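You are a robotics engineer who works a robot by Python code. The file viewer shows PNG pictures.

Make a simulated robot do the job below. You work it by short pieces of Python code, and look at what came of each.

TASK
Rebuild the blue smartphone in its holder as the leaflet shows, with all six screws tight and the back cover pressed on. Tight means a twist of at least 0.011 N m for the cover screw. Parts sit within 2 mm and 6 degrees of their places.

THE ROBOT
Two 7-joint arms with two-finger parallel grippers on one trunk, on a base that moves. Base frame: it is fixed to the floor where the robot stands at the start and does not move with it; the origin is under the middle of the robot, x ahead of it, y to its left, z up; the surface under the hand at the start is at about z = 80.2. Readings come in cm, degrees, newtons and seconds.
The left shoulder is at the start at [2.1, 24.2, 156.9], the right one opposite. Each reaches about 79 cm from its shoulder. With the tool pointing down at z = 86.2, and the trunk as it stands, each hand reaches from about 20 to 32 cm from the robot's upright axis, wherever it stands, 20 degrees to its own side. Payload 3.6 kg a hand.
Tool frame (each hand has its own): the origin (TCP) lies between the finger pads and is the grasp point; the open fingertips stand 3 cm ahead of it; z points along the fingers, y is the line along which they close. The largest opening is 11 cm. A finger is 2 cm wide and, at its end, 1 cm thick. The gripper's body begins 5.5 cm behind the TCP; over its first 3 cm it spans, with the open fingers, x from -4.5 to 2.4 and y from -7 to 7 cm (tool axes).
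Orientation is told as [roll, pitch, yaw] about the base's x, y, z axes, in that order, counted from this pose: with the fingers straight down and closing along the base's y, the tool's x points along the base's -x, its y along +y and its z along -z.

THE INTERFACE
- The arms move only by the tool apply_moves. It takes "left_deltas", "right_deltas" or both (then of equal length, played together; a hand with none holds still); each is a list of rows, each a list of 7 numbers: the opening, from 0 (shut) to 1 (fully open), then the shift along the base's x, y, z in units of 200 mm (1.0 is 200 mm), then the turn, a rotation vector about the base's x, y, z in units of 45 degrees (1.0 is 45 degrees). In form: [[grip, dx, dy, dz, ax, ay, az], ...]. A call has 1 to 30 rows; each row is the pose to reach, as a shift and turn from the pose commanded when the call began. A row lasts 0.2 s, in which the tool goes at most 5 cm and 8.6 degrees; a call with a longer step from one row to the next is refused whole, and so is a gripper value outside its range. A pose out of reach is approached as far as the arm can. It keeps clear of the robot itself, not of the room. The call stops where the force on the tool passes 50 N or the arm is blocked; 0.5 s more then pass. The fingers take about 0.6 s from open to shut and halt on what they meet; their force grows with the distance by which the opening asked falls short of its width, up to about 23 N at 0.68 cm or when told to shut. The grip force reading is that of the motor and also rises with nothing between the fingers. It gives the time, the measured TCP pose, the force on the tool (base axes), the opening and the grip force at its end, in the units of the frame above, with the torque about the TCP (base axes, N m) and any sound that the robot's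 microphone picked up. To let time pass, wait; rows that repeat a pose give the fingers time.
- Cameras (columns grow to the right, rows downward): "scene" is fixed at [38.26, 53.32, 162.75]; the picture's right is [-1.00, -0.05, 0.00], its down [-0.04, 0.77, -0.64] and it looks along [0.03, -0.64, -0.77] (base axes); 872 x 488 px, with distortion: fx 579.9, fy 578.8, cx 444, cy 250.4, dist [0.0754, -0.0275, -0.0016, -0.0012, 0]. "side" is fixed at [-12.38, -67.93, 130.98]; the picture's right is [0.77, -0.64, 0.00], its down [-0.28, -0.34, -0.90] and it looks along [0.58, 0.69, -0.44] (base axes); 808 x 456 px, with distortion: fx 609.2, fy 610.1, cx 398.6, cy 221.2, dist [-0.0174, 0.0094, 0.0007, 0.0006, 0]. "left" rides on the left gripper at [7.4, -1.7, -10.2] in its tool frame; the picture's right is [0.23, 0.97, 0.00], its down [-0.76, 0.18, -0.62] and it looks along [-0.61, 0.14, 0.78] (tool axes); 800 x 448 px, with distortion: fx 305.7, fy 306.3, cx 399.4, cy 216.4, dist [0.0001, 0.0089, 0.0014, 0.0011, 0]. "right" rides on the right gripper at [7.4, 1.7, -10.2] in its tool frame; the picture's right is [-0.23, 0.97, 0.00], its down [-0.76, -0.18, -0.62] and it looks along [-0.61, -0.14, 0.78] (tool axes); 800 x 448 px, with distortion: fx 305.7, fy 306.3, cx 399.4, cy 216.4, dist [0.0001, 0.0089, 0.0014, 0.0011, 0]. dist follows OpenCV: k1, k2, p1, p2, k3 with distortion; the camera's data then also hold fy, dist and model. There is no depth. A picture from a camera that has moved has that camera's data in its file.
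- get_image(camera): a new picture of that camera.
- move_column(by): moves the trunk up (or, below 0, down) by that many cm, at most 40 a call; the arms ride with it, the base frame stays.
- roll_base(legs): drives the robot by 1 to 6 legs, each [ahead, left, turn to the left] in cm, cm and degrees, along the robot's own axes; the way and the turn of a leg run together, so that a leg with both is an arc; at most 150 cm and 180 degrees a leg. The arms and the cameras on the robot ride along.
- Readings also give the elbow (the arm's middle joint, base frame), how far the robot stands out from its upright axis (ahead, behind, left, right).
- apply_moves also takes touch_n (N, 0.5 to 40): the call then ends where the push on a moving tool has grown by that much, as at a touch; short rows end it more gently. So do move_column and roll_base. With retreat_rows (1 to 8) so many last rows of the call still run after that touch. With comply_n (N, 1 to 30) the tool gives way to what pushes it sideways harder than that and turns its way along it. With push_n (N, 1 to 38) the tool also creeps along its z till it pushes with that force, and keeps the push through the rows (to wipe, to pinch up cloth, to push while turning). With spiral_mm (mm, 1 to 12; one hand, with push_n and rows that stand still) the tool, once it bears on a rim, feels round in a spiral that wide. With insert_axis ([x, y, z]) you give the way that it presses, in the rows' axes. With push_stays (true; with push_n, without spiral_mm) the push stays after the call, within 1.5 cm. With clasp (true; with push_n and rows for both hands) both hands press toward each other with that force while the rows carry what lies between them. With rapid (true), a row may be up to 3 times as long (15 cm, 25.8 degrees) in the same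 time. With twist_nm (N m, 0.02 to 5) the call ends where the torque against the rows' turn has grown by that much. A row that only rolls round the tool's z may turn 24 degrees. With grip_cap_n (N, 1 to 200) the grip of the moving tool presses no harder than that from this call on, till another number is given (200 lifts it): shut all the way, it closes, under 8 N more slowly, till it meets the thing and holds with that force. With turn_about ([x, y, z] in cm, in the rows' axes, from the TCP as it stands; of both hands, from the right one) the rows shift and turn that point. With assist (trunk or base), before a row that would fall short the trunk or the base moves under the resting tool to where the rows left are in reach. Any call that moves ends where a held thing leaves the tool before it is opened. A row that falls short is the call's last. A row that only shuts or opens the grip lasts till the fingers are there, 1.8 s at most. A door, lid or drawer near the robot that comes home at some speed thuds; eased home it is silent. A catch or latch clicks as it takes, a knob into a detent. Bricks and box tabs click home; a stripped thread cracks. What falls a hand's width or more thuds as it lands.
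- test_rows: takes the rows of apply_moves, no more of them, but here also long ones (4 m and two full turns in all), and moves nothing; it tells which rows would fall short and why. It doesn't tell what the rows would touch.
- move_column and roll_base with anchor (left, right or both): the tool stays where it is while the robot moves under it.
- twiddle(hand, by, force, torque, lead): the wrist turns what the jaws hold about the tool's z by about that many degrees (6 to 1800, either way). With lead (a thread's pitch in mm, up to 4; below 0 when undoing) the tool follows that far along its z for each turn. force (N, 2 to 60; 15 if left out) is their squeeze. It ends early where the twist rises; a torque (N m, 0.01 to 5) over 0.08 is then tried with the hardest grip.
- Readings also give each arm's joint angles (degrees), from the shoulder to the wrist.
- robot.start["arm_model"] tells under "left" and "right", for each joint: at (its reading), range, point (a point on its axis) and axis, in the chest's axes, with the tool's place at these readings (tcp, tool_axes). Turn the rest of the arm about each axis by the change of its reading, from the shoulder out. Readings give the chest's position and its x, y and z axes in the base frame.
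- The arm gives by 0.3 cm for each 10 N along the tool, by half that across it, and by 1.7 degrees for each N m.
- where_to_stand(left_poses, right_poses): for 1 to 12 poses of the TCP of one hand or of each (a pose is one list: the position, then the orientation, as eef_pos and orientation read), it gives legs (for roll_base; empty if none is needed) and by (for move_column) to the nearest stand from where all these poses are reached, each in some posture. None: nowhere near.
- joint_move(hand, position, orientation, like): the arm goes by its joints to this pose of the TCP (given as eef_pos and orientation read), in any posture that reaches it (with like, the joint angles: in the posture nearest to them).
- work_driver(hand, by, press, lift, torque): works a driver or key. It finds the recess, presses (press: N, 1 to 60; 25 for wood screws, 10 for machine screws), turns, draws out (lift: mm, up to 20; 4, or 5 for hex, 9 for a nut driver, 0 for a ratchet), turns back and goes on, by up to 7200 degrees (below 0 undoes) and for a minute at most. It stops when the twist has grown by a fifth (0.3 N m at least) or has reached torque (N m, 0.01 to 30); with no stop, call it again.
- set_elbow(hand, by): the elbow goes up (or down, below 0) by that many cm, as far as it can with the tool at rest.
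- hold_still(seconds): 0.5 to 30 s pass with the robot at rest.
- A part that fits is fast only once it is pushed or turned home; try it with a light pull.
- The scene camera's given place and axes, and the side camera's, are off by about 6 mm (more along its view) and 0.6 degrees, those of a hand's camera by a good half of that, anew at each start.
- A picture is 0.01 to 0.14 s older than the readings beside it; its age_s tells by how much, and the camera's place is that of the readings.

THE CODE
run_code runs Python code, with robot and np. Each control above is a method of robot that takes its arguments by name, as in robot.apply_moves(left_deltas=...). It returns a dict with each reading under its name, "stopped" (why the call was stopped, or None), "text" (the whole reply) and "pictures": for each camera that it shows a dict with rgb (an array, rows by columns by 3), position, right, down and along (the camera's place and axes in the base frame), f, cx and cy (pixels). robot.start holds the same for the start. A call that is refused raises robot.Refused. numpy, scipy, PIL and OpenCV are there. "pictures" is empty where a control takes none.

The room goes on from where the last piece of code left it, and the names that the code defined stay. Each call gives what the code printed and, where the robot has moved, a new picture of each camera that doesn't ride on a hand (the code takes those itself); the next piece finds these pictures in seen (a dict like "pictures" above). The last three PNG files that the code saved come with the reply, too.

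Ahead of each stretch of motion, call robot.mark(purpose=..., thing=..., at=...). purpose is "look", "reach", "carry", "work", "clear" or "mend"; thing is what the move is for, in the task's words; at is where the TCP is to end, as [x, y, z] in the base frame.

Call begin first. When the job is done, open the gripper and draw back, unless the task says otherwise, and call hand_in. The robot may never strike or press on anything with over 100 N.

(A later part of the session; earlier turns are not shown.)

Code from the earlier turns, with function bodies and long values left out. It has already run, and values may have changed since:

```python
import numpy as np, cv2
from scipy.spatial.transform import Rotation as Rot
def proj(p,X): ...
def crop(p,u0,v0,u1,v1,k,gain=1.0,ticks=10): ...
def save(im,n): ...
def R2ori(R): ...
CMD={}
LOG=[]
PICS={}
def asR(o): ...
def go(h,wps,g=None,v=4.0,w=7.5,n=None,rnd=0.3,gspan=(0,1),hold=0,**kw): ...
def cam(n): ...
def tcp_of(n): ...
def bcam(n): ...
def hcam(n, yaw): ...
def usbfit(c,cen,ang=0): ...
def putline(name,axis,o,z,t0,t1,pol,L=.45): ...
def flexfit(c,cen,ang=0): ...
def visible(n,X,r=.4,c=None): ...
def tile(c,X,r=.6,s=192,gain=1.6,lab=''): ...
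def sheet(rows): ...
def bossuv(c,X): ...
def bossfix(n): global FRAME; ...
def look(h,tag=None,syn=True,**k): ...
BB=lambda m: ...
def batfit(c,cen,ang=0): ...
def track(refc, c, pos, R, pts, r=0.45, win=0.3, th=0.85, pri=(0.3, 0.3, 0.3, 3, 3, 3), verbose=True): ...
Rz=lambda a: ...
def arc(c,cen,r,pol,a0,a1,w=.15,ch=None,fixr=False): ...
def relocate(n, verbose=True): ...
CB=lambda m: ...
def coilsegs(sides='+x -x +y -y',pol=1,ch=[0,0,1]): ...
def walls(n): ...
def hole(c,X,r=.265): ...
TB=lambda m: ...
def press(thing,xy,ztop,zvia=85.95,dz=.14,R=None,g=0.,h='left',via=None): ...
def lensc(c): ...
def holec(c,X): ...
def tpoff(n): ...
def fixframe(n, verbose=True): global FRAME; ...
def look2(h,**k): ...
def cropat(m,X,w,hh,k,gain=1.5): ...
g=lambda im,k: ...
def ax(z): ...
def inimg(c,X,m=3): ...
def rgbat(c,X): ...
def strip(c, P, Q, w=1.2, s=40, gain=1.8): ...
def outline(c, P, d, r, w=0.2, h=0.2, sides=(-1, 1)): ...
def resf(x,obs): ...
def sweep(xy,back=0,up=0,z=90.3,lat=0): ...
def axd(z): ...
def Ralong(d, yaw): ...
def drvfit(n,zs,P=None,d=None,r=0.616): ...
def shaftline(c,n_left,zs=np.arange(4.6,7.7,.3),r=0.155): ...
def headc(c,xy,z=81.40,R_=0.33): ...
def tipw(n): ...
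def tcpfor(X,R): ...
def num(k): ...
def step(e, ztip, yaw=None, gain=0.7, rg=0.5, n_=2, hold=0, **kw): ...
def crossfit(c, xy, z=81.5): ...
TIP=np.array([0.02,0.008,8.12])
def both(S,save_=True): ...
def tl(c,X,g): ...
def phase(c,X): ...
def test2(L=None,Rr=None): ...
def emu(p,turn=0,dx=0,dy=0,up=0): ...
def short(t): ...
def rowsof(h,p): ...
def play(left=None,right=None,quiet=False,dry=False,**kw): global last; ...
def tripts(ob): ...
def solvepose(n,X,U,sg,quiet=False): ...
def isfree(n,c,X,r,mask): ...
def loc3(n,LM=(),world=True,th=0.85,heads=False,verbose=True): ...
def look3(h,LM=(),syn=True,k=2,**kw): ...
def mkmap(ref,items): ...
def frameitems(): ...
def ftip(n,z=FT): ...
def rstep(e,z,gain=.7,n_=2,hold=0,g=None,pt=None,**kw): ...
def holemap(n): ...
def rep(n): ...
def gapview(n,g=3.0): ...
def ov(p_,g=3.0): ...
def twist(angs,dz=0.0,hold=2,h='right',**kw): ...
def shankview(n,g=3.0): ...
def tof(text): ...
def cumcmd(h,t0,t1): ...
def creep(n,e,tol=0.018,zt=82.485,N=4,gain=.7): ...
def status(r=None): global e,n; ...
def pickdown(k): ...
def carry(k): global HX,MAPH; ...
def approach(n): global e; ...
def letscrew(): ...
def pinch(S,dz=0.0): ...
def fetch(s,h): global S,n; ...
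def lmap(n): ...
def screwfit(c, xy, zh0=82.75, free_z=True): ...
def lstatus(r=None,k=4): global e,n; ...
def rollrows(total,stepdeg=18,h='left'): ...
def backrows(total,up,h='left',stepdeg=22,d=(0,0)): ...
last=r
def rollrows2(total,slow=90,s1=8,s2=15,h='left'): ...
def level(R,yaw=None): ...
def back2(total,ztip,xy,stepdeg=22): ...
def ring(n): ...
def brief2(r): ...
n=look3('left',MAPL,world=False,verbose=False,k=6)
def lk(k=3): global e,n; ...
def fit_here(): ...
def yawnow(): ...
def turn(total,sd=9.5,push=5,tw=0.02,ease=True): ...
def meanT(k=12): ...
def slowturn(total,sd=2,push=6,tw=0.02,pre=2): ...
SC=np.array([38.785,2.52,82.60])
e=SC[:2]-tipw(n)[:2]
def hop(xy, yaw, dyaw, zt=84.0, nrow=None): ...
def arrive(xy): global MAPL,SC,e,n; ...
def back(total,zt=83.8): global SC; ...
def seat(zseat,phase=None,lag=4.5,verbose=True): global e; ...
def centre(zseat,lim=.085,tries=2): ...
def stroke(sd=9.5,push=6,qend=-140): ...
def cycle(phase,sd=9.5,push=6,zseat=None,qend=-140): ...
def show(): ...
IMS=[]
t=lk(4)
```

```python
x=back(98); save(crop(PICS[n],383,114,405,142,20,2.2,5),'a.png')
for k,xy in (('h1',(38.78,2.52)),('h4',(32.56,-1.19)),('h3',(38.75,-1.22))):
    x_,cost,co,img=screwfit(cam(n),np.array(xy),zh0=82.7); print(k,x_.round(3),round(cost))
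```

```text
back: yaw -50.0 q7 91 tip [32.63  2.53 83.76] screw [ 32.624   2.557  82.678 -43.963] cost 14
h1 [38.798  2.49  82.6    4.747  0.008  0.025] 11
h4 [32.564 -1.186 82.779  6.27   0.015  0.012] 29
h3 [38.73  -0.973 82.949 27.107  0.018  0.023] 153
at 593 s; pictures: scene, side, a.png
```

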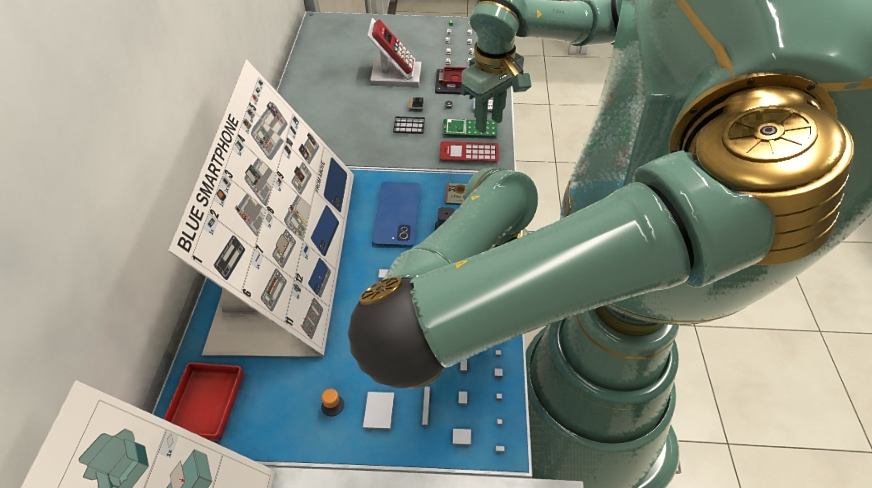

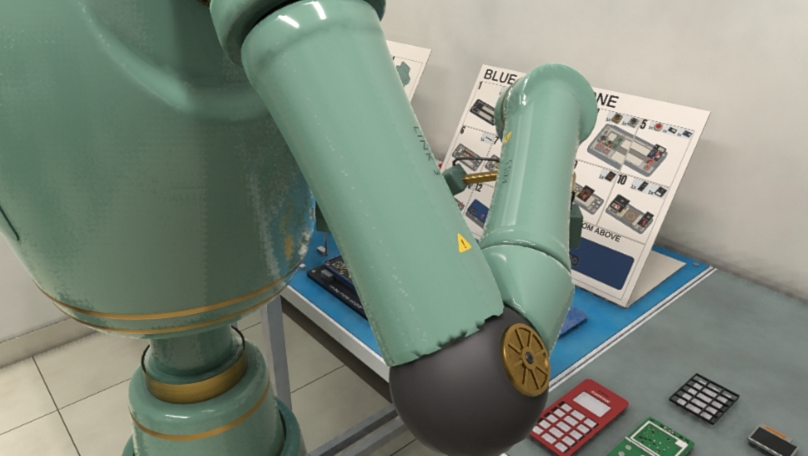

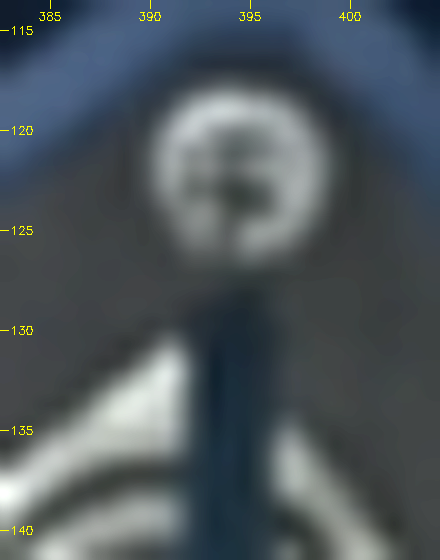

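```python
names=[k for k in PICS if k.startswith('L_') and int(k[2:])>=228]
info=[(k,round(tipw(k)[2],2),round(R2ori(tcp_of(k)[1])[2])) for k in names]
print(info)
hov=[k for k,z,y in info if z>83.25]
print(hov)
ims=[np.array(crop(PICS[k],385,122,403,172,8,2.6,10)) for k in hov]
save(np.hstack(ims),'a.png')
```

```text
[('L_228', np.float64(87.04), -13), ('L_229', np.float64(84.0), 0), ('L_230', np.float64(82.99), 0), ('L_231', np.float64(82.85), 0), ('L_232', np.float64(82.55), 0), ('L_233', np.float64(82.56), 90), ('L_234', np.float64(83.33), 0), ('L_235', np.float64(82.46), 114), ('L_236', np.float64(83.88), 24), ('L_237', np.float64(83.08), 24), ('L_238', np.float64(82.51), 24), ('L_239', np.float64(82.52), 79), ('L_240', np.float64(83.58), 24), ('L_241', np.float64(83.01), 24), ('L_242', np.float64(82.52), 24), ('L_243', np.float64(82.42), 24), ('L_244', np.float64(82.4), -6), ('L_245', np.float64(82.43), -36), ('L_246', np.float64(82.48), -66), ('L_247', np.float64(82.43), -121), ('L_248', np.float64(83.37), -121), ('L_249', np.float64(83.89), -22), ('L_250', np.float64(83.89), -22), ('L_251', np.float64(82.94), -22), ('L_252', np.float64(82.49), -22), ('L_253', np.float64(83.31), -6), ('L_254', np.float64(83.31), -6), ('L_255', np.float64(82.94), -6), ('L_256', np.float64(82.48), -6), ('L_257', np.float64(82.37), 81), ('L_258', np.float64(83.53), 2), ('L_259', np.float64(83.53), 2), ('L_260', np.float64(82.83), 2), ('L_261', np.float64(82.48), 2), ('L_262', np.float64(82.4), -14), ('L_263', np.float64(82.37), -64), ('L_264', np.float64(82.37), -112), ('L_265', np.float64(83.47), -112), ('L_266', np.float64(82.77), -87), ('L_267', np.float64(82.46), -87), ('L_268', np.float64(82.38), -100), ('L_269', np.float64(83.93), 4), ('L_270', np.float64(83.05), 4), ('L_271',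 np.float64(82.58), 4), ('L_272', np.float64(83.77), 0), ('L_273', np.float64(82.88), 0), ('L_274', np.float64(82.64), 0), ('L_275', np.float64(83.62), -20), ('L_276', np.float64(83.0), -20), ('L_277', np.float64(82.54), -20), ('L_278', np.float64(83.6), -1), ('L_279', np.float64(82.94), -52), ('L_280', np.float64(82.56), -52), ('L_281', np.float64(82.56), -52), ('L_282', np.float64(82.42), -53), ('L_283', np.float64(82.45), -148), ('L_284', np.float64(82.42), -148), ('L_285', np.float64(83.76), -50)]
['L_228', 'L_229', 'L_234', 'L_236', 'L_240', 'L_248', 'L_249', 'L_250', 'L_253', 'L_254', 'L_258', 'L_259', 'L_265', 'L_269', 'L_272', 'L_275', 'L_278', 'L_285']
at 593 s; pictures: none, as the robot has not moved
```

View a.png

```text
The path a.png is not an absolute path, it should start with `/`. Maybe you meant /a.png?
```

```python
import os; print(os.getcwd())
sel=['L_228','L_229','L_236','L_249','L_265','L_269','L_278','L_285']
ims=[np.array(crop(PICS[k],384,120,404,176,11,3.0,5)) for k in sel]
save(np.hstack(ims),'c.png')
```

```text
/workdir/runs/start0
at 593 s; pictures: c.png
```

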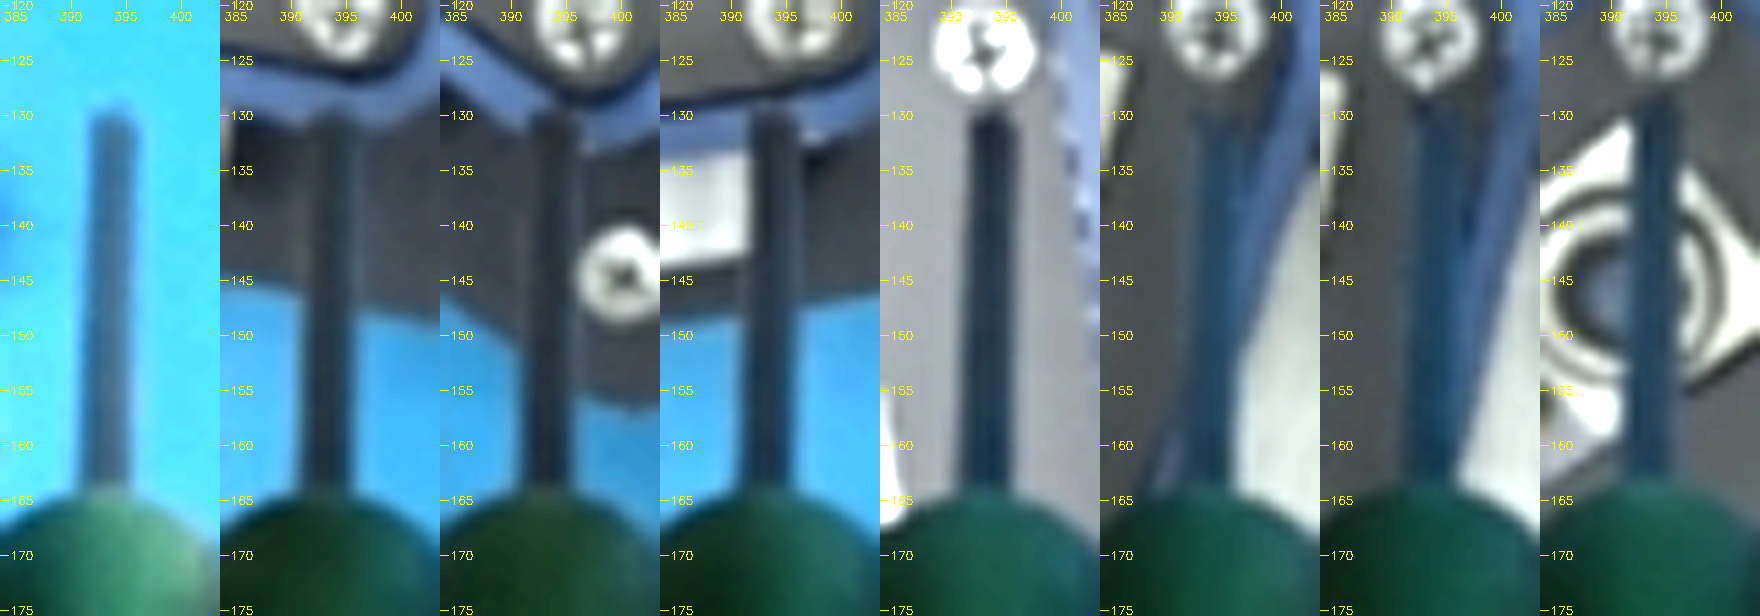

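```python
def handle_y(k):
    I=PICS[k]['rgb'][155:174,392:395].astype(float).mean(1); g=(I[:,1]-I[:,2])/(I.sum(1)+1)
    a,b=g[:4].mean(),g[-5:].mean(); f=np.clip((g-a)/(b-a),0,1)
    return 155+(1-f[3:-4]).sum()+3-.5
def tip_y(k):
    I=PICS[k]['rgb'][124:136,393:395].astype(float).mean((1,2)); return I.round(0)
print([(k[2:],round(handle_y(k),2)) for k in names])
c=cam('L_285'); p,R=tcp_of('L_285')
for d in ([0,0,0],[.1,0,0],[0,.1,0],[0,0,-.1]): print(d,proj(c,p+R@(TIP+d)).round(2))
for z in (3.5,4,4.5): print(z,proj(c,p+R@np.array([.63,0,z])).round(2),proj(c,p+R@np.array([.73,0,z])).round(2))
```

```text
[('228', np.float64(164.29)), ('229', np.float64(165.63)), ('230', np.float64(165.42)), ('231', np.float64(165.71)), ('232', np.float64(165.57)), ('233', np.float64(165.36)), ('234', np.float64(165.64)), ('235', np.float64(165.34)), ('236', np.float64(165.41)), ('237', np.float64(165.45)), ('238', np.float64(165.62)), ('239', np.float64(165.51)), ('240', np.float64(165.28)), ('241', np.float64(165.15)), ('242', np.float64(165.47)), ('243', np.float64(165.34)), ('244', np.float64(165.11)), ('245', np.float64(165.09)), ('246', np.float64(165.24)), ('247', np.float64(165.29)), ('248', np.float64(165.18)), ('249', np.float64(165.25)), ('250', np.float64(165.26)), ('251', np.float64(165.23)), ('252', np.float64(165.74)), ('253', np.float64(165.61)), ('254', np.float64(165.58)), ('255', np.float64(164.99)), ('256', np.float64(165.41)), ('257', np.float64(165.94)), ('258', np.float64(165.81)), ('259', np.float64(165.64)), ('260', np.float64(165.79)), ('261', np.float64(165.67)), ('262', np.float64(165.67)), ('263', np.float64(165.33)), ('264', np.float64(165.22)), ('265', np.float64(165.56)), ('266', np.float64(165.26)), ('267', np.float64(165.61)), ('268', np.float64(165.06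)), ('269', np.float64(165.01)), ('270', np.float64(165.0)), ('271', np.float64(165.14)), ('272', np.float64(164.52)), ('273', np.float64(164.47)), ('274', np.float64(164.85)), ('275', np.float64(164.82)), ('276', np.float64(165.06)), ('277', np.float64(164.52)), ('278', np.float64(164.25)), ('279', np.float64(164.33)), ('280', np.float64(164.72)), ('281', np.float64(164.45)), ('282', np.float64(164.48)), ('283', np.float64(164.78)), ('284', np.float64(165.14)), ('285', np.float64(164.66))]
[0, 0, 0] [393.91 130.55]
[0.1, 0, 0] [394.26 129.06]
[0, 0.1, 0] [395.47 130.89]
[0, 0, -0.1] [393.9  131.21]
3.5 [395.47 157.18] [395.91 155.41]
4 [395.53 152.49] [395.97 150.75]
4.5 [395.59 148.04] [396.02 146.32]
at 593 s; pictures: none, as the robot has not moved
```

```python
TIP=np.array([0.09,0.008,8.12])
def about(): return [float(v) for v in CMD['left'][1]@TIP]
def turn(total,sd=9.5,push=5,tw=0.02,ease=True):
    p,R=CMD['left']; y0=yawnow(); N=int(np.ceil(total/sd)); w=np.ones(N)
    if sd>12: w=np.r_[.25,.6,np.ones(N-1),.6,.25]
    elif N<30: w=np.r_[.4,np.ones(N)]
    a=np.cumsum(w)/w.sum()*total
    r=play(left=[(p,Rz(-x)@R,0.0) for x in a],push_n=push,twist_nm=tw,turn_about=about(),quiet=True)
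    d=(y0-r['left_orientation'][2]+10)%360-10; brief2(r); print('  turned %.0f'%d)
    if 'heard' in r['text']: print([l for l in r['text'].split('\n') if 'heard' in l])
    return r,d
def slowturn(total,sd=2,push=6,tw=0.02,pre=2):
    p,R=CMD['left']; y0=yawnow(); N=int(np.ceil(total/sd))
    a=np.r_[np.zeros(pre),np.arange(1,N+1)*total/N]
    r=play(left=[(p,Rz(-x)@R,0.0) for x in a],push_n=push,twist_nm=tw,turn_about=about(),quiet=True); brief2(r)
    d=(y0-r['left_orientation'][2]+30)%360-30; print('  turned %.1f'%d, [l for l in r['text'].split('\n') if 'heard' in l]); return r,d
def snap(): IMS.append(crop(PICS[n],385,116,403,140,14,2.2,5))
def stroke(sd=9.5,push=6,qend=-140):
    snap()
    total=min(last['left_joint angles'][6]-qend,275 if sd<12 else 300)
    r,d=turn(total,sd=sd,push=push)
    t=lk(2); snap(); print('  end tip',t.round(2),'e',e.round(2))
    if r['stopped']: return r,d,None
    ph=yawnow()+13; q7=r['left_joint angles'][6]
    tot=13-4.5+270
    if q7+tot>166: tot-=90
    x=back(tot); print('  expected phase %.0f'%((ph+45)%90-45)); snap()
    return r,d,x
IMS=[]
r,d,x=cycle(-44,zseat=82.50)
show()
```

```text
seat: dy 0 e before [ 0.01 -0.1 ] after [0.09 0.05] tip z 82.57 F [-0.6, 0.1, 0.2] ori [-0.1, 0.0, -50.2] q7 90.3
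  nudge -> e [-0.05  0.04] z 82.53 [-0.6, 0.2, 0.4]
t 600.9 pos [32.62, 2.6, 90.52] ori [0.0, -0.2, 80.1] F [0.7, 0.2, 5.1] None T [0.05, 0.01, 0.0] None []
  turned 230
  end tip [32.61  2.62 82.39] e [ 0.01 -0.06]
  back: yaw -1.5 q7 139 tip [32.58  2.55 83.64] screw [32.627  2.559 82.614  7.928] cost 18
  expected phase 3
at 605 s; pictures: scene, side, a.png
```

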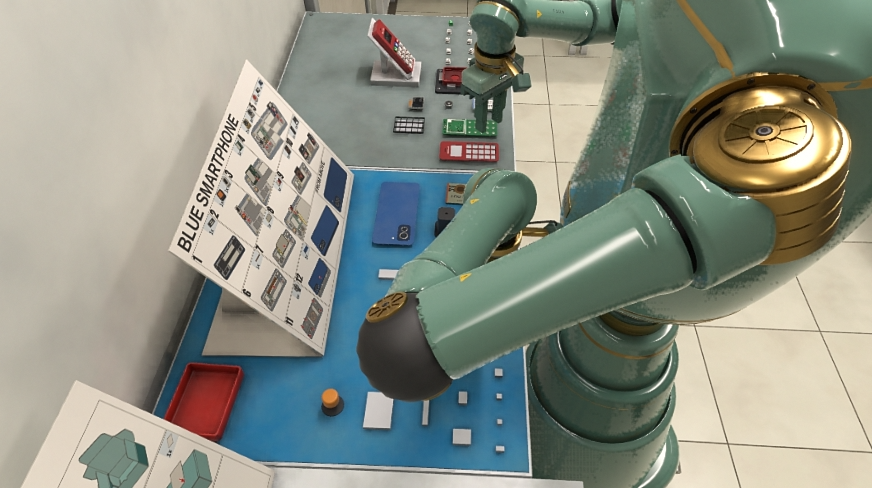

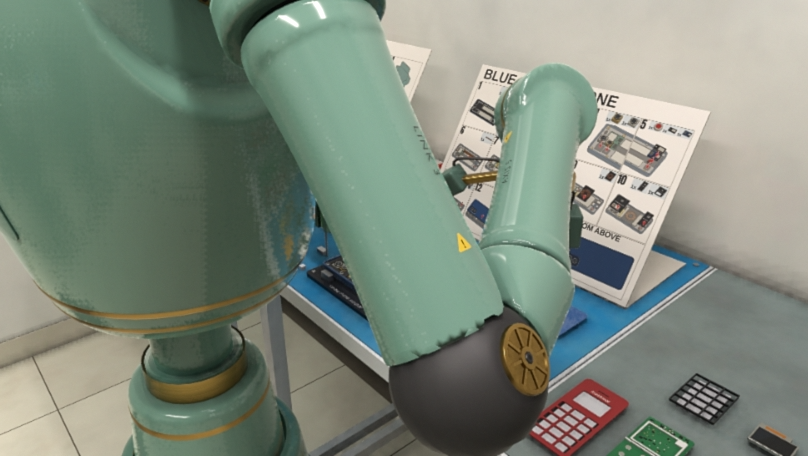

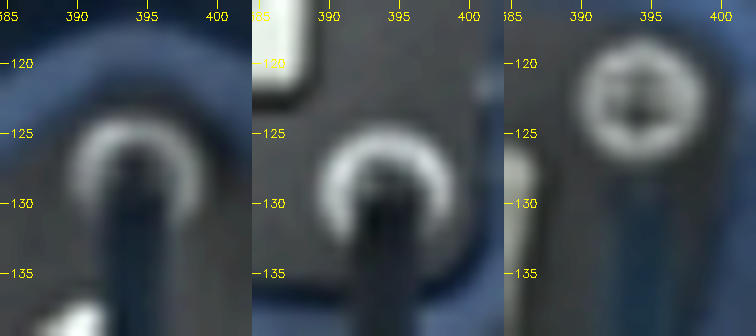

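```python
IMS=[]
r,d,x=cycle(x[3],zseat=82.46,push=7)
show()
```

```text
seat: dy 0 e before [ 0.06 -0.03] after [-0.02 -0.  ] tip z 82.44 F [0.2, -0.9, 0.9] ori [0.0, 0.1, -1.6] q7 137.6
t 613.0 pos [32.66, 2.59, 90.51] ori [0.0, -0.2, 83.8] F [-0.5, 0.7, 7.9] None T [0.04, 0.0, -0.01] None []
  turned 274
  end tip [32.62  2.63 82.38] e [ 0.01 -0.06]
  back: yaw 1.9 q7 141 tip [32.69  2.59 83.54] screw [32.61   2.556 82.596  5.453] cost 21
  expected phase 7
at 617 s; pictures: scene, side, a.png
```

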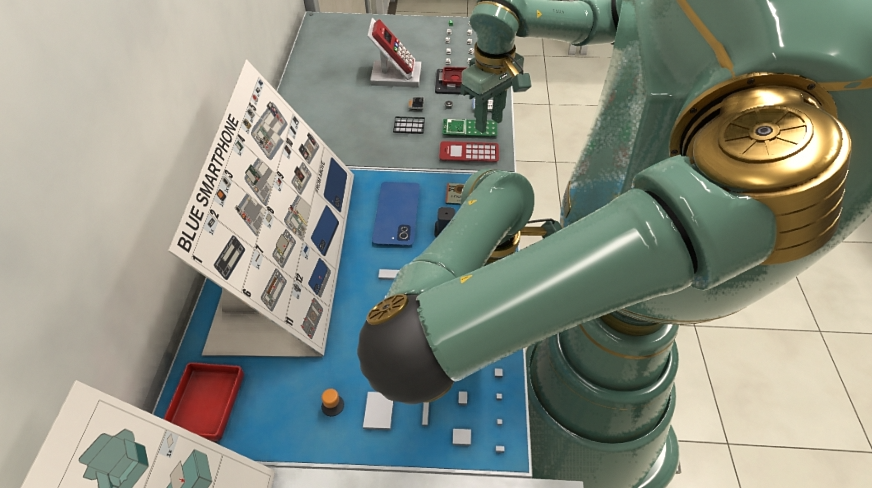

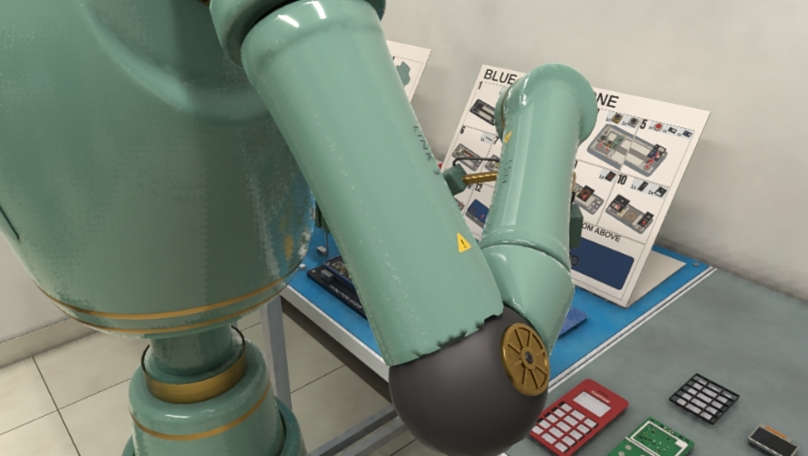

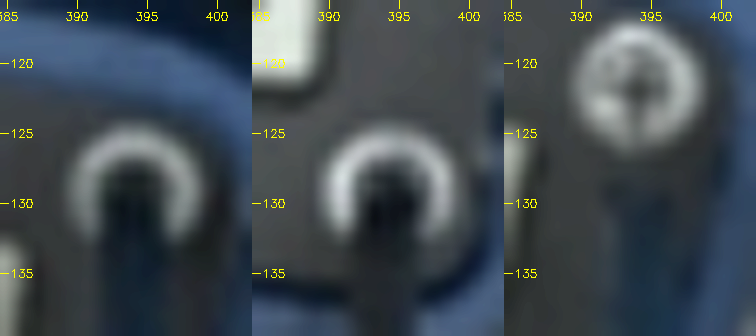

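```python
IMS=[]
r,d,x=cycle(x[3],zseat=82.44,push=8,qend=-110,sd=8.5)
show()
```

```text
seat: dy 0 e before [-0.06  0.04] after [ 0.01 -0.06] tip z 82.50 F [0.8, 0.0, 0.8] ori [-0.2, 0.1, 2.1] q7 140.9
t 619.2 pos [32.67, 2.51, 90.55] ori [-0.5, 0.0, -9.3] F [0.1, 0.0, 0.3] None T [-0.01, -0.04, 0.03] stopped in row 3 (left hand): the torque grew by the amount asked; the commanded pose is now the measured one []
  turned 11
  end tip [32.63  2.55 82.4 ] e [-0.02  0.  ]
at 619 s; pictures: scene, side, a.png
```

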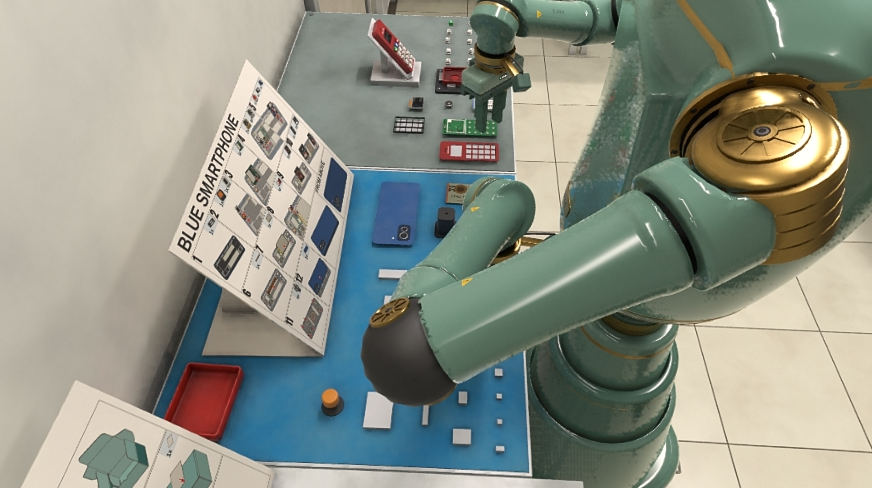

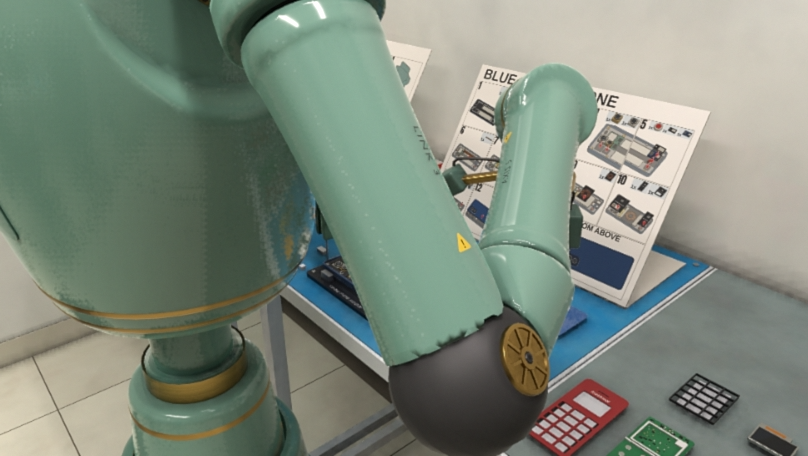

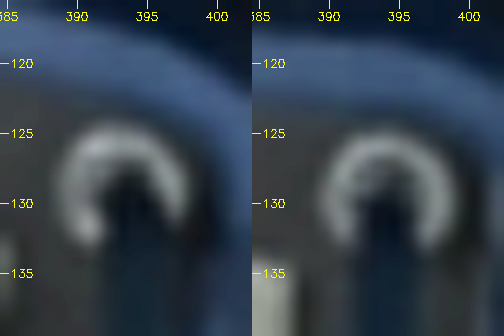

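```python
IMS=[]
r,d=slowturn(45,3,push=10,pre=3)
t=lk(4); print(t.round(2),e.round(2)); snap(); show()
```

```text
t 620.7 pos [32.7, 2.46, 90.55] ori [-0.1, 0.1, -9.9] F [0.0, 0.1, 0.4] None T [-0.01, 0.01, 0.02] stopped in row 5 (left hand): the torque grew by the amount asked; the commanded pose is now the measured one []
  turned 0.7 []
[32.66  2.53 82.39] [-0.04  0.02]
at 621 s; pictures: scene, side, a.png
```

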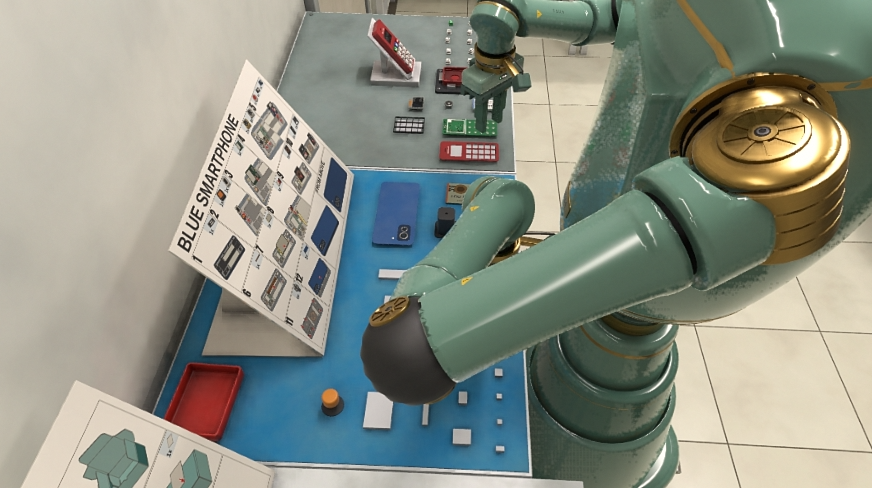

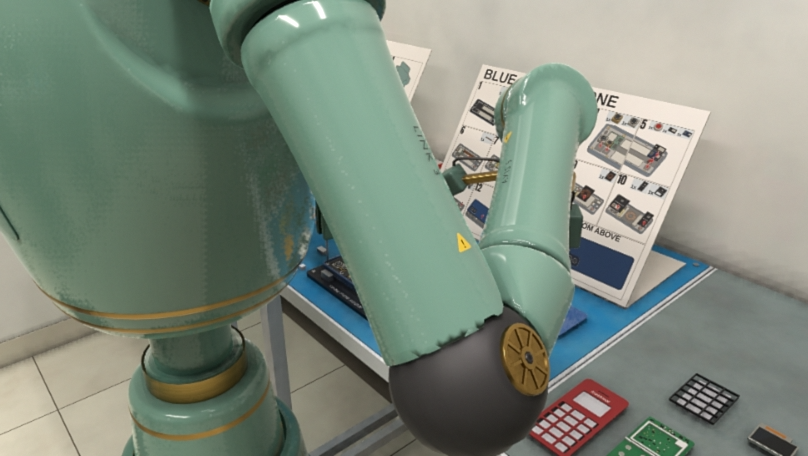

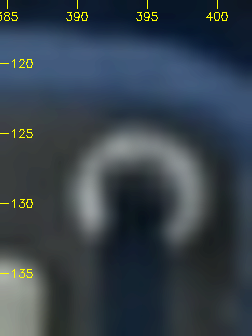

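```python
rows=hop((32.57,-1.19),2,2-yawnow()); print(len(rows),play(left=rows,dry=True))
robot.mark(purpose='work',thing='cover screw',at=[32.6,-1.19,90.7])
r=play(left=rows,quiet=True); brief2(r)
x=arrive((32.57,-1.19))
for k,xy in (('h2',(32.62,2.55)),('h1',(38.78,2.52))):
    x_,cost,co,img=screwfit(cam(n),np.array(xy),zh0=82.62); print(k,x_.round(3),round(cost))
print(play(left=rollrows(282),dry=True))
save(crop(PICS[n],375,105,415,145,16,2.0,5),'a.png')
```

```text
6 every row is in reach
t 622.3 pos [32.77, -1.19, 92.1] ori [-0.4, 0.2, 1.9] F [-0.1, -0.3, -0.2] None T [-0.04, 0.01, -0.02] None []
L_299 TCP [32.762 -1.131 92.119] [-0.35, 0.14, 1.9] cmd [32.66 -1.19 92.12] | 52 marks, med 0.18 max 0.89 (c11)
marks 34 tip [32.653 -1.176 83.999] screw [32.587 -1.185 82.731  3.784 -0.004  0.   ] cost 15 e [-0.067 -0.009]
h2 [32.621  2.555 82.592 -2.49  -0.    -0.005] 18
h1 [ 38.625   2.373  82.965 -10.877   0.007  -0.005] 30
every row is in reach
at 622 s; pictures: scene, side, a.png
```

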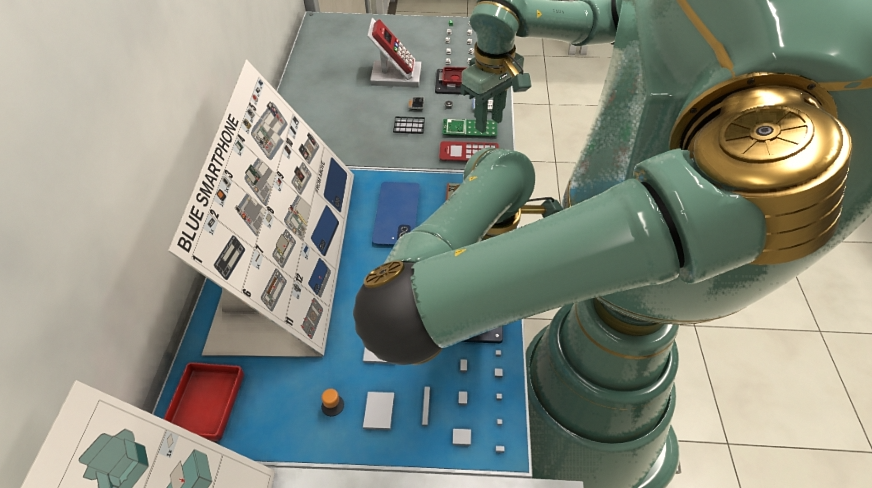

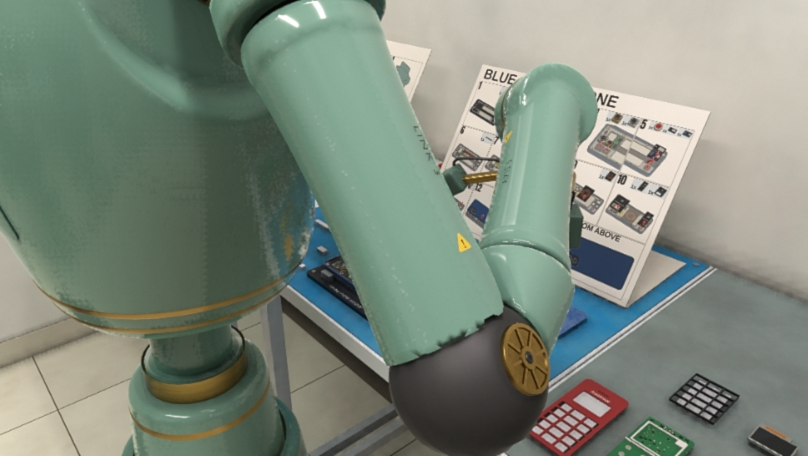

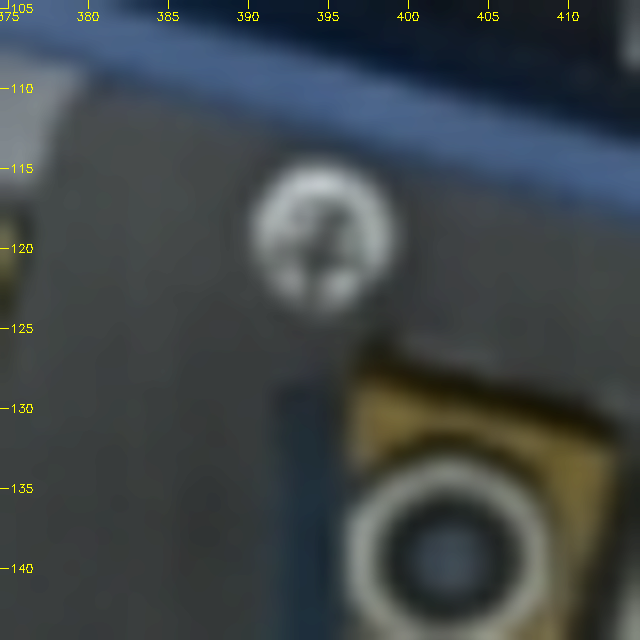

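```python
IMS=[]
r,d,x=cycle(x[3],zseat=82.58,push=5,sd=13,qend=-140)
show()
```

```text
seat: dy 0 e before [ 0.16 -0.02] after [-0.04  0.01] tip z 82.59 F [0.0, 0.7, -0.6] ori [-0.3, 0.1, 1.9] q7 143.2
t 629.4 pos [32.66, -1.19, 90.51] ori [-0.1, -0.2, 78.7] F [-1.0, 1.0, 4.1] None T [0.01, 0.03, 0.0] None []
  turned 283
  end tip [32.54 -1.21 82.46] e [0.05 0.03]
  back: yaw -2.8 q7 140 tip [32.53 -1.14 83.68] screw [32.573 -1.196 82.771 -2.882] cost 23
  expected phase 2
at 633 s; pictures: scene, side, a.png
```

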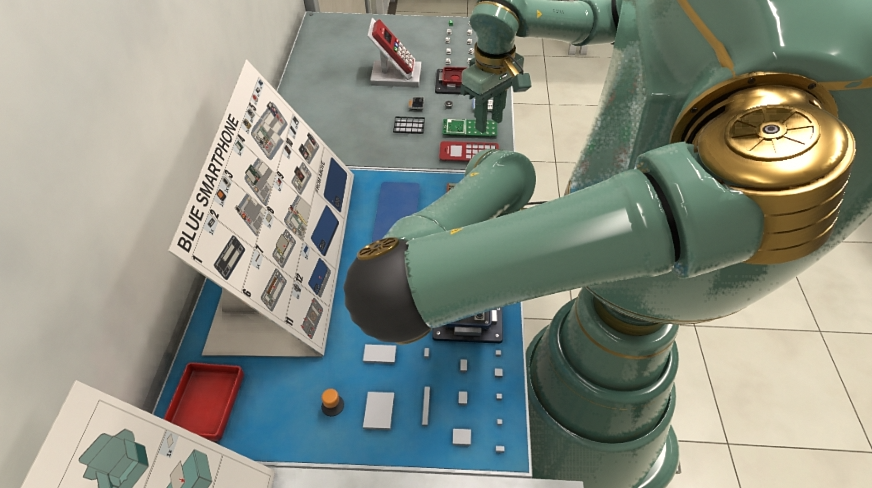

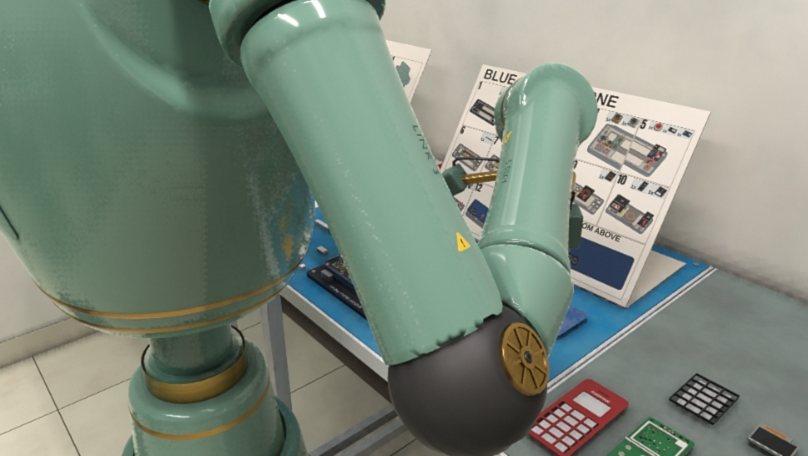

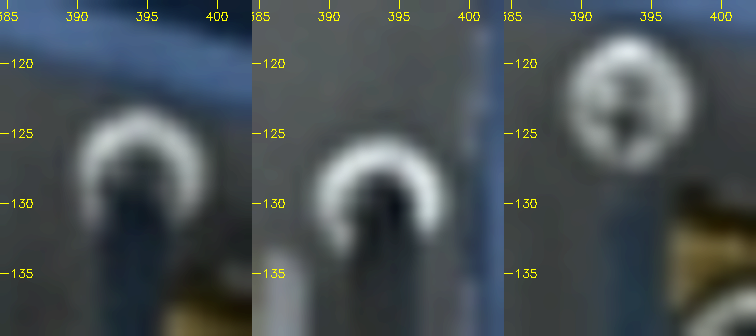

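```python
IMS=[]
seat(82.54,x[3]); 
if centre(82.54)<.11:
    snap(); p,R=CMD['left']; y0=yawnow()
    a=np.r_[0,0,0,np.arange(1,7)*3.,18+np.cumsum([6,9]+[12.5]*18+[7])]
    r=play(left=[(p,Rz(-v)@R,0.0) for v in a],push_n=10,twist_nm=0.02,turn_about=about(),quiet=True); brief2(r); print('turned',(y0-yawnow()+10)%360-10, a[-1])
    t=lk(2); snap(); print(t.round(2),e.round(2))
show()
```

```text
seat: dy 0 e before [-0.02 -0.03] after [-0.06  0.  ] tip z 82.59 F [0.4, 0.4, 0.0] ori [0.0, 0.2, -3.0] q7 139.2
t 636.5 pos [32.76, -1.47, 90.61] ori [0.0, 0.2, -7.5] F [0.2, -0.4, 3.6] None T [0.0, -0.05, 0.03] stopped in row 7 (left hand): the torque grew by the amount asked; the commanded pose is now the measured one []
turned 4.501498123207147 265.0
[32.68 -1.33 82.42] [-0.1   0.14]
at 637 s; pictures: scene, side, a.png
```

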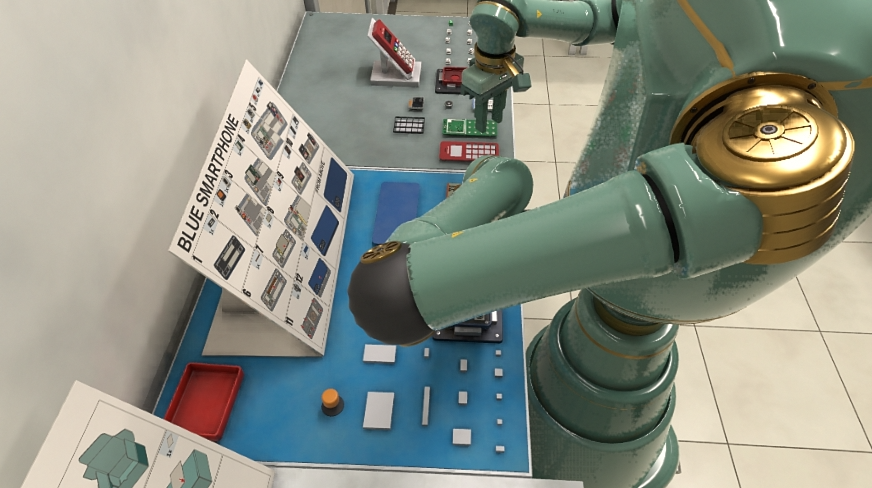

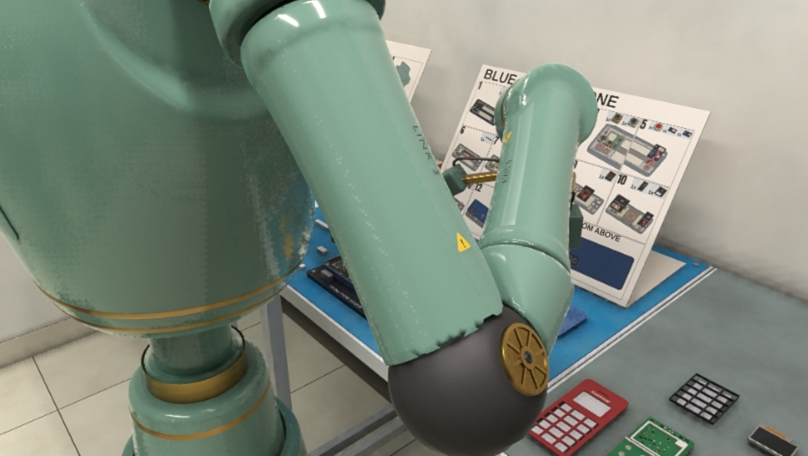

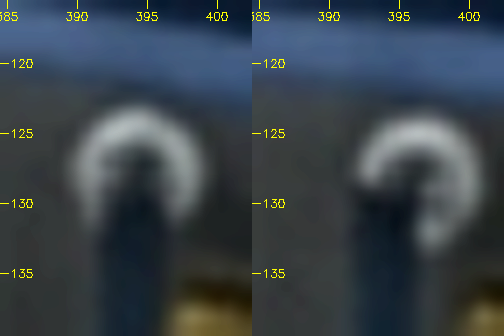

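```python
p,R=CMD['left']; prev=n
r=go('left',[(p+[-.05,.1,1.3],R)],n=3,quiet=True); t=lk(8); print(t.round(3),r['left_orientation'])
x,cost,co,img=screwfit(cam(n),SC[:2],zh0=82.72); print(x.round(3),cost)
save(np.hstack([np.array(crop(PICS[k],384,112,406,140,24,2.4,5)) for k in (prev,n)]),'a.png')
```

```text
[32.595 -1.191 83.699] [0.0, 0.2, -7.5]
[32.58  -1.182 82.779 -3.725  0.001 -0.008] 16.10175719734638
at 638 s; pictures: scene, side, a.png
```

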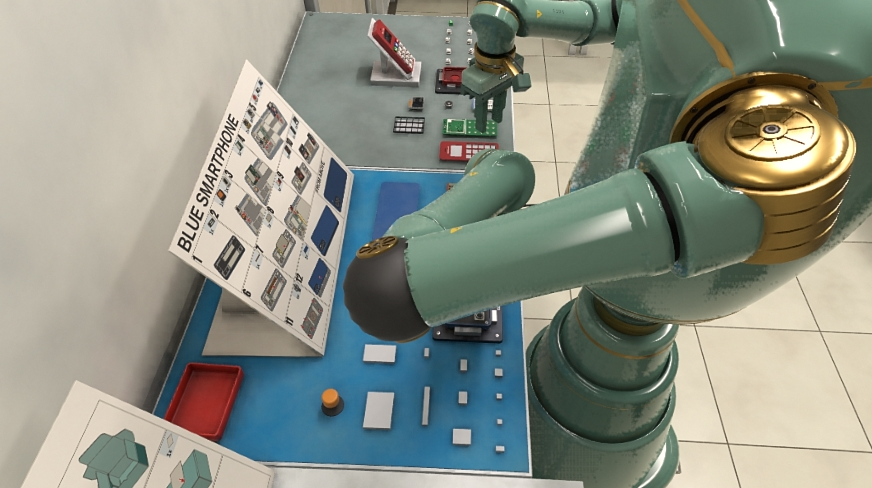

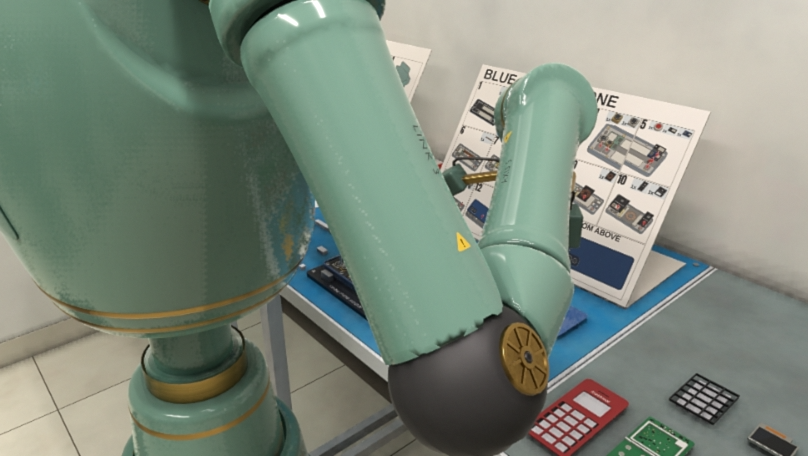

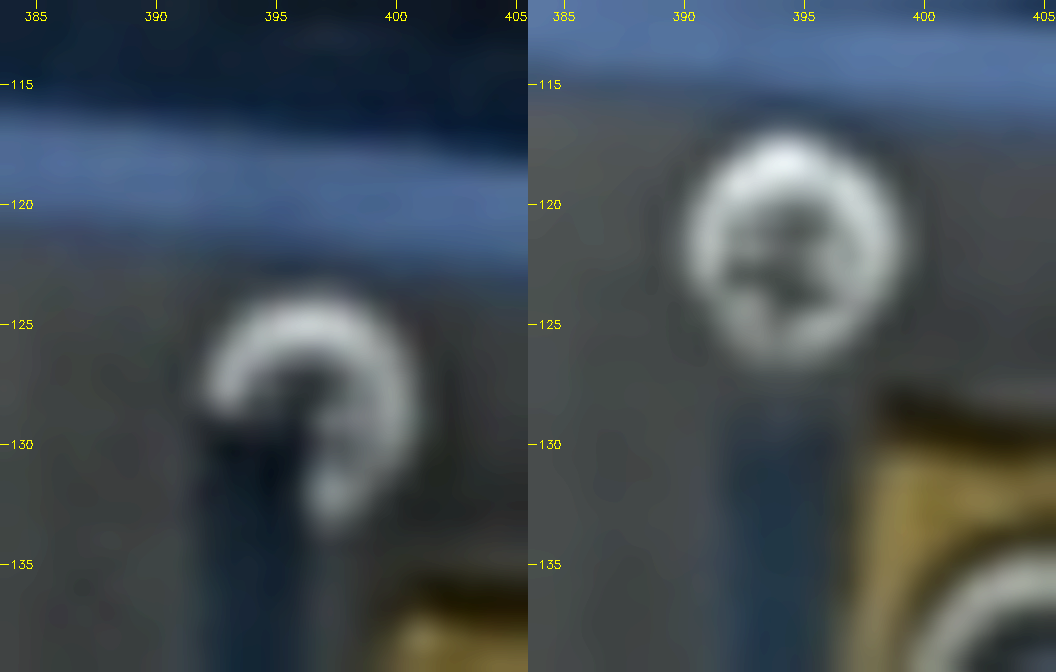

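```python
import re,ast
def rd(tx,k):
    m=re.search('^'+k+': (.*)$',tx,re.M); return np.array(ast.literal_eval(m.group(1))) if m else None
prev=None
for a in LOG[-75:]:
    tx=a[2]; p=rd(tx,'left_eef_pos'); o=rd(tx,'left_orientation'); F=rd(tx,'left_force')
    R=Rot.from_euler('xyz',o,degrees=True).as_matrix()@asR(0); tp=p+R@TIP
    if 'push_n' in a[1] and prev is not None:
        print(rd(tx,'time_s'),'push',a[1]['push_n'],'yaw %.0f->%.0f'%(prev[1][2],o[2]),'dTCP',(p-prev[0]).round(2),'dtip',(tp-prev[3]).round(2),'F0',prev[2],'F',F,'STOP' if 'stopped' in tx else '')
    prev=(p,o,F,tp)
```

```text
448.8 push 6 yaw 24->24 dTCP [ 0.01 -0.07 -0.21] dtip [ 0.   -0.06 -0.21] F0 [-0.1 -0.2  0.1] F [-0.8  0.5  6.4] 
450.3 push 6 yaw 24->-6 dTCP [-0.05 -0.02 -0.01] dtip [-0.03  0.01 -0.01] F0 [-0.8  0.5  6.4] F [0.3 0.  7. ] 
452.1 push 6 yaw -6->-36 dTCP [-0.05  0.08  0.09] dtip [0.   0.08 0.09] F0 [0.3 0.  7. ] F [1.3 0.  4.6] 
453.9 push 6 yaw -36->-66 dTCP [ 0.03 -0.01 -0.02] dtip [ 0.06  0.   -0.02] F0 [1.3 0.  4.6] F [0.4 0.4 6.5] 
456.0 push 6 yaw -66->-121 dTCP [-0.06  0.    0.01] dtip [ 0.02 -0.    0.01] F0 [0.4 0.4 6.5] F [ 0.5 -0.6  4. ] 
467.4 push 5 yaw -22->76 dTCP [ 0.16 -0.02 -0.12] dtip [ 0.2  -0.07 -0.12] F0 [ 0.1  0.8 -0.2] F [-0.4  0.9  4. ] 
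480.0 push 5 yaw -6->121 dTCP [-0.07  0.01 -0.11] dtip [ 0.1  -0.09 -0.11] F0 [-0.3  0.7  0.7] F [-0.6  1.   1.2] STOP
480.7 push 5 yaw 121->125 dTCP [ 0.03 -0.01 -0.02] dtip [-0.    0.02 -0.02] F0 [-0.6  1.   1.2] F [-0.8  1.5  3.3] 
486.0 push 6 yaw 125->81 dTCP [ 0.07 -0.02 -0.02] dtip [ 0.01 -0.07 -0.02] F0 [-0.8  1.5  3.3] F [-0.6  1.3  6.4] 
498.6 push 5 yaw 2->-14 dTCP [-0.06 -0.15 -0.18] dtip [-0.05 -0.02 -0.18] F0 [-0.9 -0.2  1. ] F [ 0.3 -0.3 -0.9] STOP
503.9 push 6 yaw -14->-64 dTCP [ 0.04 -0.02 -0.01] dtip [ 0.06  0.02 -0.01] F0 [ 0.3 -0.3 -0.9] F [0.2 0.6 1.8] STOP
543.8 push 6 yaw -58->-112 dTCP [ 0.08 -0.08 -0.02] dtip [ 0.1  -0.05 -0.02] F0 [1.2 0.7 1. ] F [-1.   0.2  4.1] 
549.5 push 10 yaw -87->-100 dTCP [-0.04 -0.24 -0.08] dtip [-0.01 -0.24 -0.08] F0 [ 0.1 -0.1  0. ] F [-0.5 -0.3  0.5] STOP
558.4 push 4.5 yaw 4->82 dTCP [-0.11  0.03 -0.25] dtip [ 0.01 -0.03 -0.25] F0 [-0.1  1.3 -0.3] F [0.  0.9 3.8] 
569.5 push 4.5 yaw 0->61 dTCP [ 0.11  0.09 -0.27] dtip [ 0.21 -0.02 -0.27] F0 [-0.8  0.   0.2] F [ 0.1 -1.6  4.4] 
579.2 push 4.5 yaw -20->80 dTCP [-0.1   0.08 -0.02] dtip [-0.12 -0.03 -0.02] F0 [-0.4 -0.4  0.1] F [-0.3  1.   3. ] 
589.8 push 6 yaw -52->-148 dTCP [ 0.05 -0.02  0.03] dtip [ 0.2  -0.06  0.03] F0 [-1.3  0.4  1. ] F [0.4 0.  1.4] STOP
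591.2 push 10 yaw -148->-148 dTCP [ 0.05 -0.05 -0.02] dtip [ 0.04 -0.01 -0.02] F0 [0.4 0.  1.4] F [0.  0.7 1.5] STOP
600.9 push 6 yaw -50->80 dTCP [-0.03  0.18 -0.05] dtip [ 0.01  0.06 -0.05] F0 [-0.6  0.2  0.4] F [0.7 0.2 5.1] 
613.0 push 7 yaw -2->84 dTCP [-0.06  0.07 -0.05] dtip [ 0.03 -0.   -0.05] F0 [ 0.2 -0.9  0.9] F [-0.5  0.7  7.9] 
619.2 push 8 yaw 2->-9 dTCP [ 0.06 -0.12 -0.06] dtip [ 0.06 -0.14 -0.06] F0 [0.8 0.  0.8] F [0.1 0.  0.3] STOP
620.7 push 10 yaw -9->-10 dTCP [ 0.03 -0.05  0.  ] dtip [ 0.03  0.01 -0.  ] F0 [0.1 0.  0.3] F [0.  0.1 0.4] STOP
629.4 push 5 yaw 2->79 dTCP [-0.12  0.06 -0.23] dtip [-0.02  0.04 -0.23] F0 [ 0.   0.7 -0.6] F [-1.   1.   4.1] 
636.5 push 10 yaw -3->-8 dTCP [ 0.05 -0.21 -0.04] dtip [ 0.05 -0.2  -0.04] F0 [0.4 0.4 0. ] F [ 0.2 -0.4  3.6] STOP
at 638 s; pictures: none, as the robot has not moved
```

```python
KLAT=np.array([-.003,.013,0])
def turn(total,sd=9.5,push=5,tw=0.025,comp=True):
    p,R=CMD['left']; y0=yawnow(); N=int(np.ceil(total/sd)); w=np.ones(N)
    if sd>12: w=np.r_[.15,.5,np.ones(N-1),.6,.25]
    elif N<29: w=np.r_[.2,.6,np.ones(N)]
    a=np.cumsum(w)/w.sum()*total; dF=max(0,push-max(0,last['left_force'][2])) if comp else 0
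    r=play(left=[(p+KLAT*dF*min(1,(i+1)/3),Rz(-x)@R,0.0) for i,x in enumerate(a)],push_n=push,twist_nm=tw,turn_about=about(),quiet=True)
    d=(y0-r['left_orientation'][2]+10)%360-10; brief2(r); print('  turned %.0f'%d)
    if 'heard' in r['text']: print([l for l in r['text'].split('\n') if 'heard' in l])
    return r,d
def stroke(sd=9.5,push=5,qend=-140,total=None,tw=.025):
    snap()
    if total is None: total=min(last['left_joint angles'][6]-qend,275 if sd<12 else 300)
    total=min(total,last['left_joint angles'][6]+158)
    r,d=turn(total,sd=sd,push=push,tw=tw)
    t=lk(2); snap(); print('  end tip',t.round(2),'e',e.round(2))
    if r['stopped']: return r,d,None
    ph=yawnow()+13; q7=r['left_joint angles'][6]
    tot=13-4.5+270
    if q7+tot>166: tot-=90
    x=back(tot); print('  expected phase %.0f'%((ph+45)%90-45)); snap()
    return r,d,x
def cycle(phase,zseat,**kw):
    seat(zseat,phase)
    if centre(zseat)>.11: print('  off centre, not turning'); snap(); return None,0,None
    return stroke(**kw)
IMS=[]
SC[:2]=x[:2]
r,d,x=cycle(x[3],82.52,sd=13,total=262)
if x is not None: r,d,x=cycle(x[3],82.49,sd=13,total=298)
show()
```

```text
seat: dy 0 e before [-0.03 -0.06] after [-0.05  0.06] tip z 82.53 F [0.4, 0.7, -0.1] ori [0.1, 0.2, -7.6] q7 134.7
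t 644.2 pos [32.54, -1.12, 90.68] ori [0.0, -0.1, 90.4] F [-0.6, -0.2, 4.1] None T [0.0, 0.04, 0.02] None []
  turned 262
  end tip [32.58 -1.11 82.49] e [-0.   -0.08]
  back: yaw 8.6 q7 152 tip [32.59 -1.23 83.51] screw [32.583 -1.177 82.715  8.828] cost 15
  expected phase 13
  seat: dy 0 e before [ 0.02 -0.09] after [0.02 0.06] tip z 82.56 F [0.7, 0.8, 1.2] ori [-0.5, 0.0, 8.6] q7 151.4
t 654.8 pos [32.52, -1.15, 90.5] ori [-0.4, 0.2, 70.7] F [0.8, -2.3, 4.7] None T [-0.16, -0.04, 0.01] None []
  turned 298
  end tip [32.56 -1.19 82.4 ] e [0.02 0.01]
  back: yaw -10.6 q7 133 tip [32.58 -1.2  83.63] screw [32.578 -1.18  82.716  3.548] cost 26
  expected phase -6
at 659 s; pictures: scene, side, a.png
```

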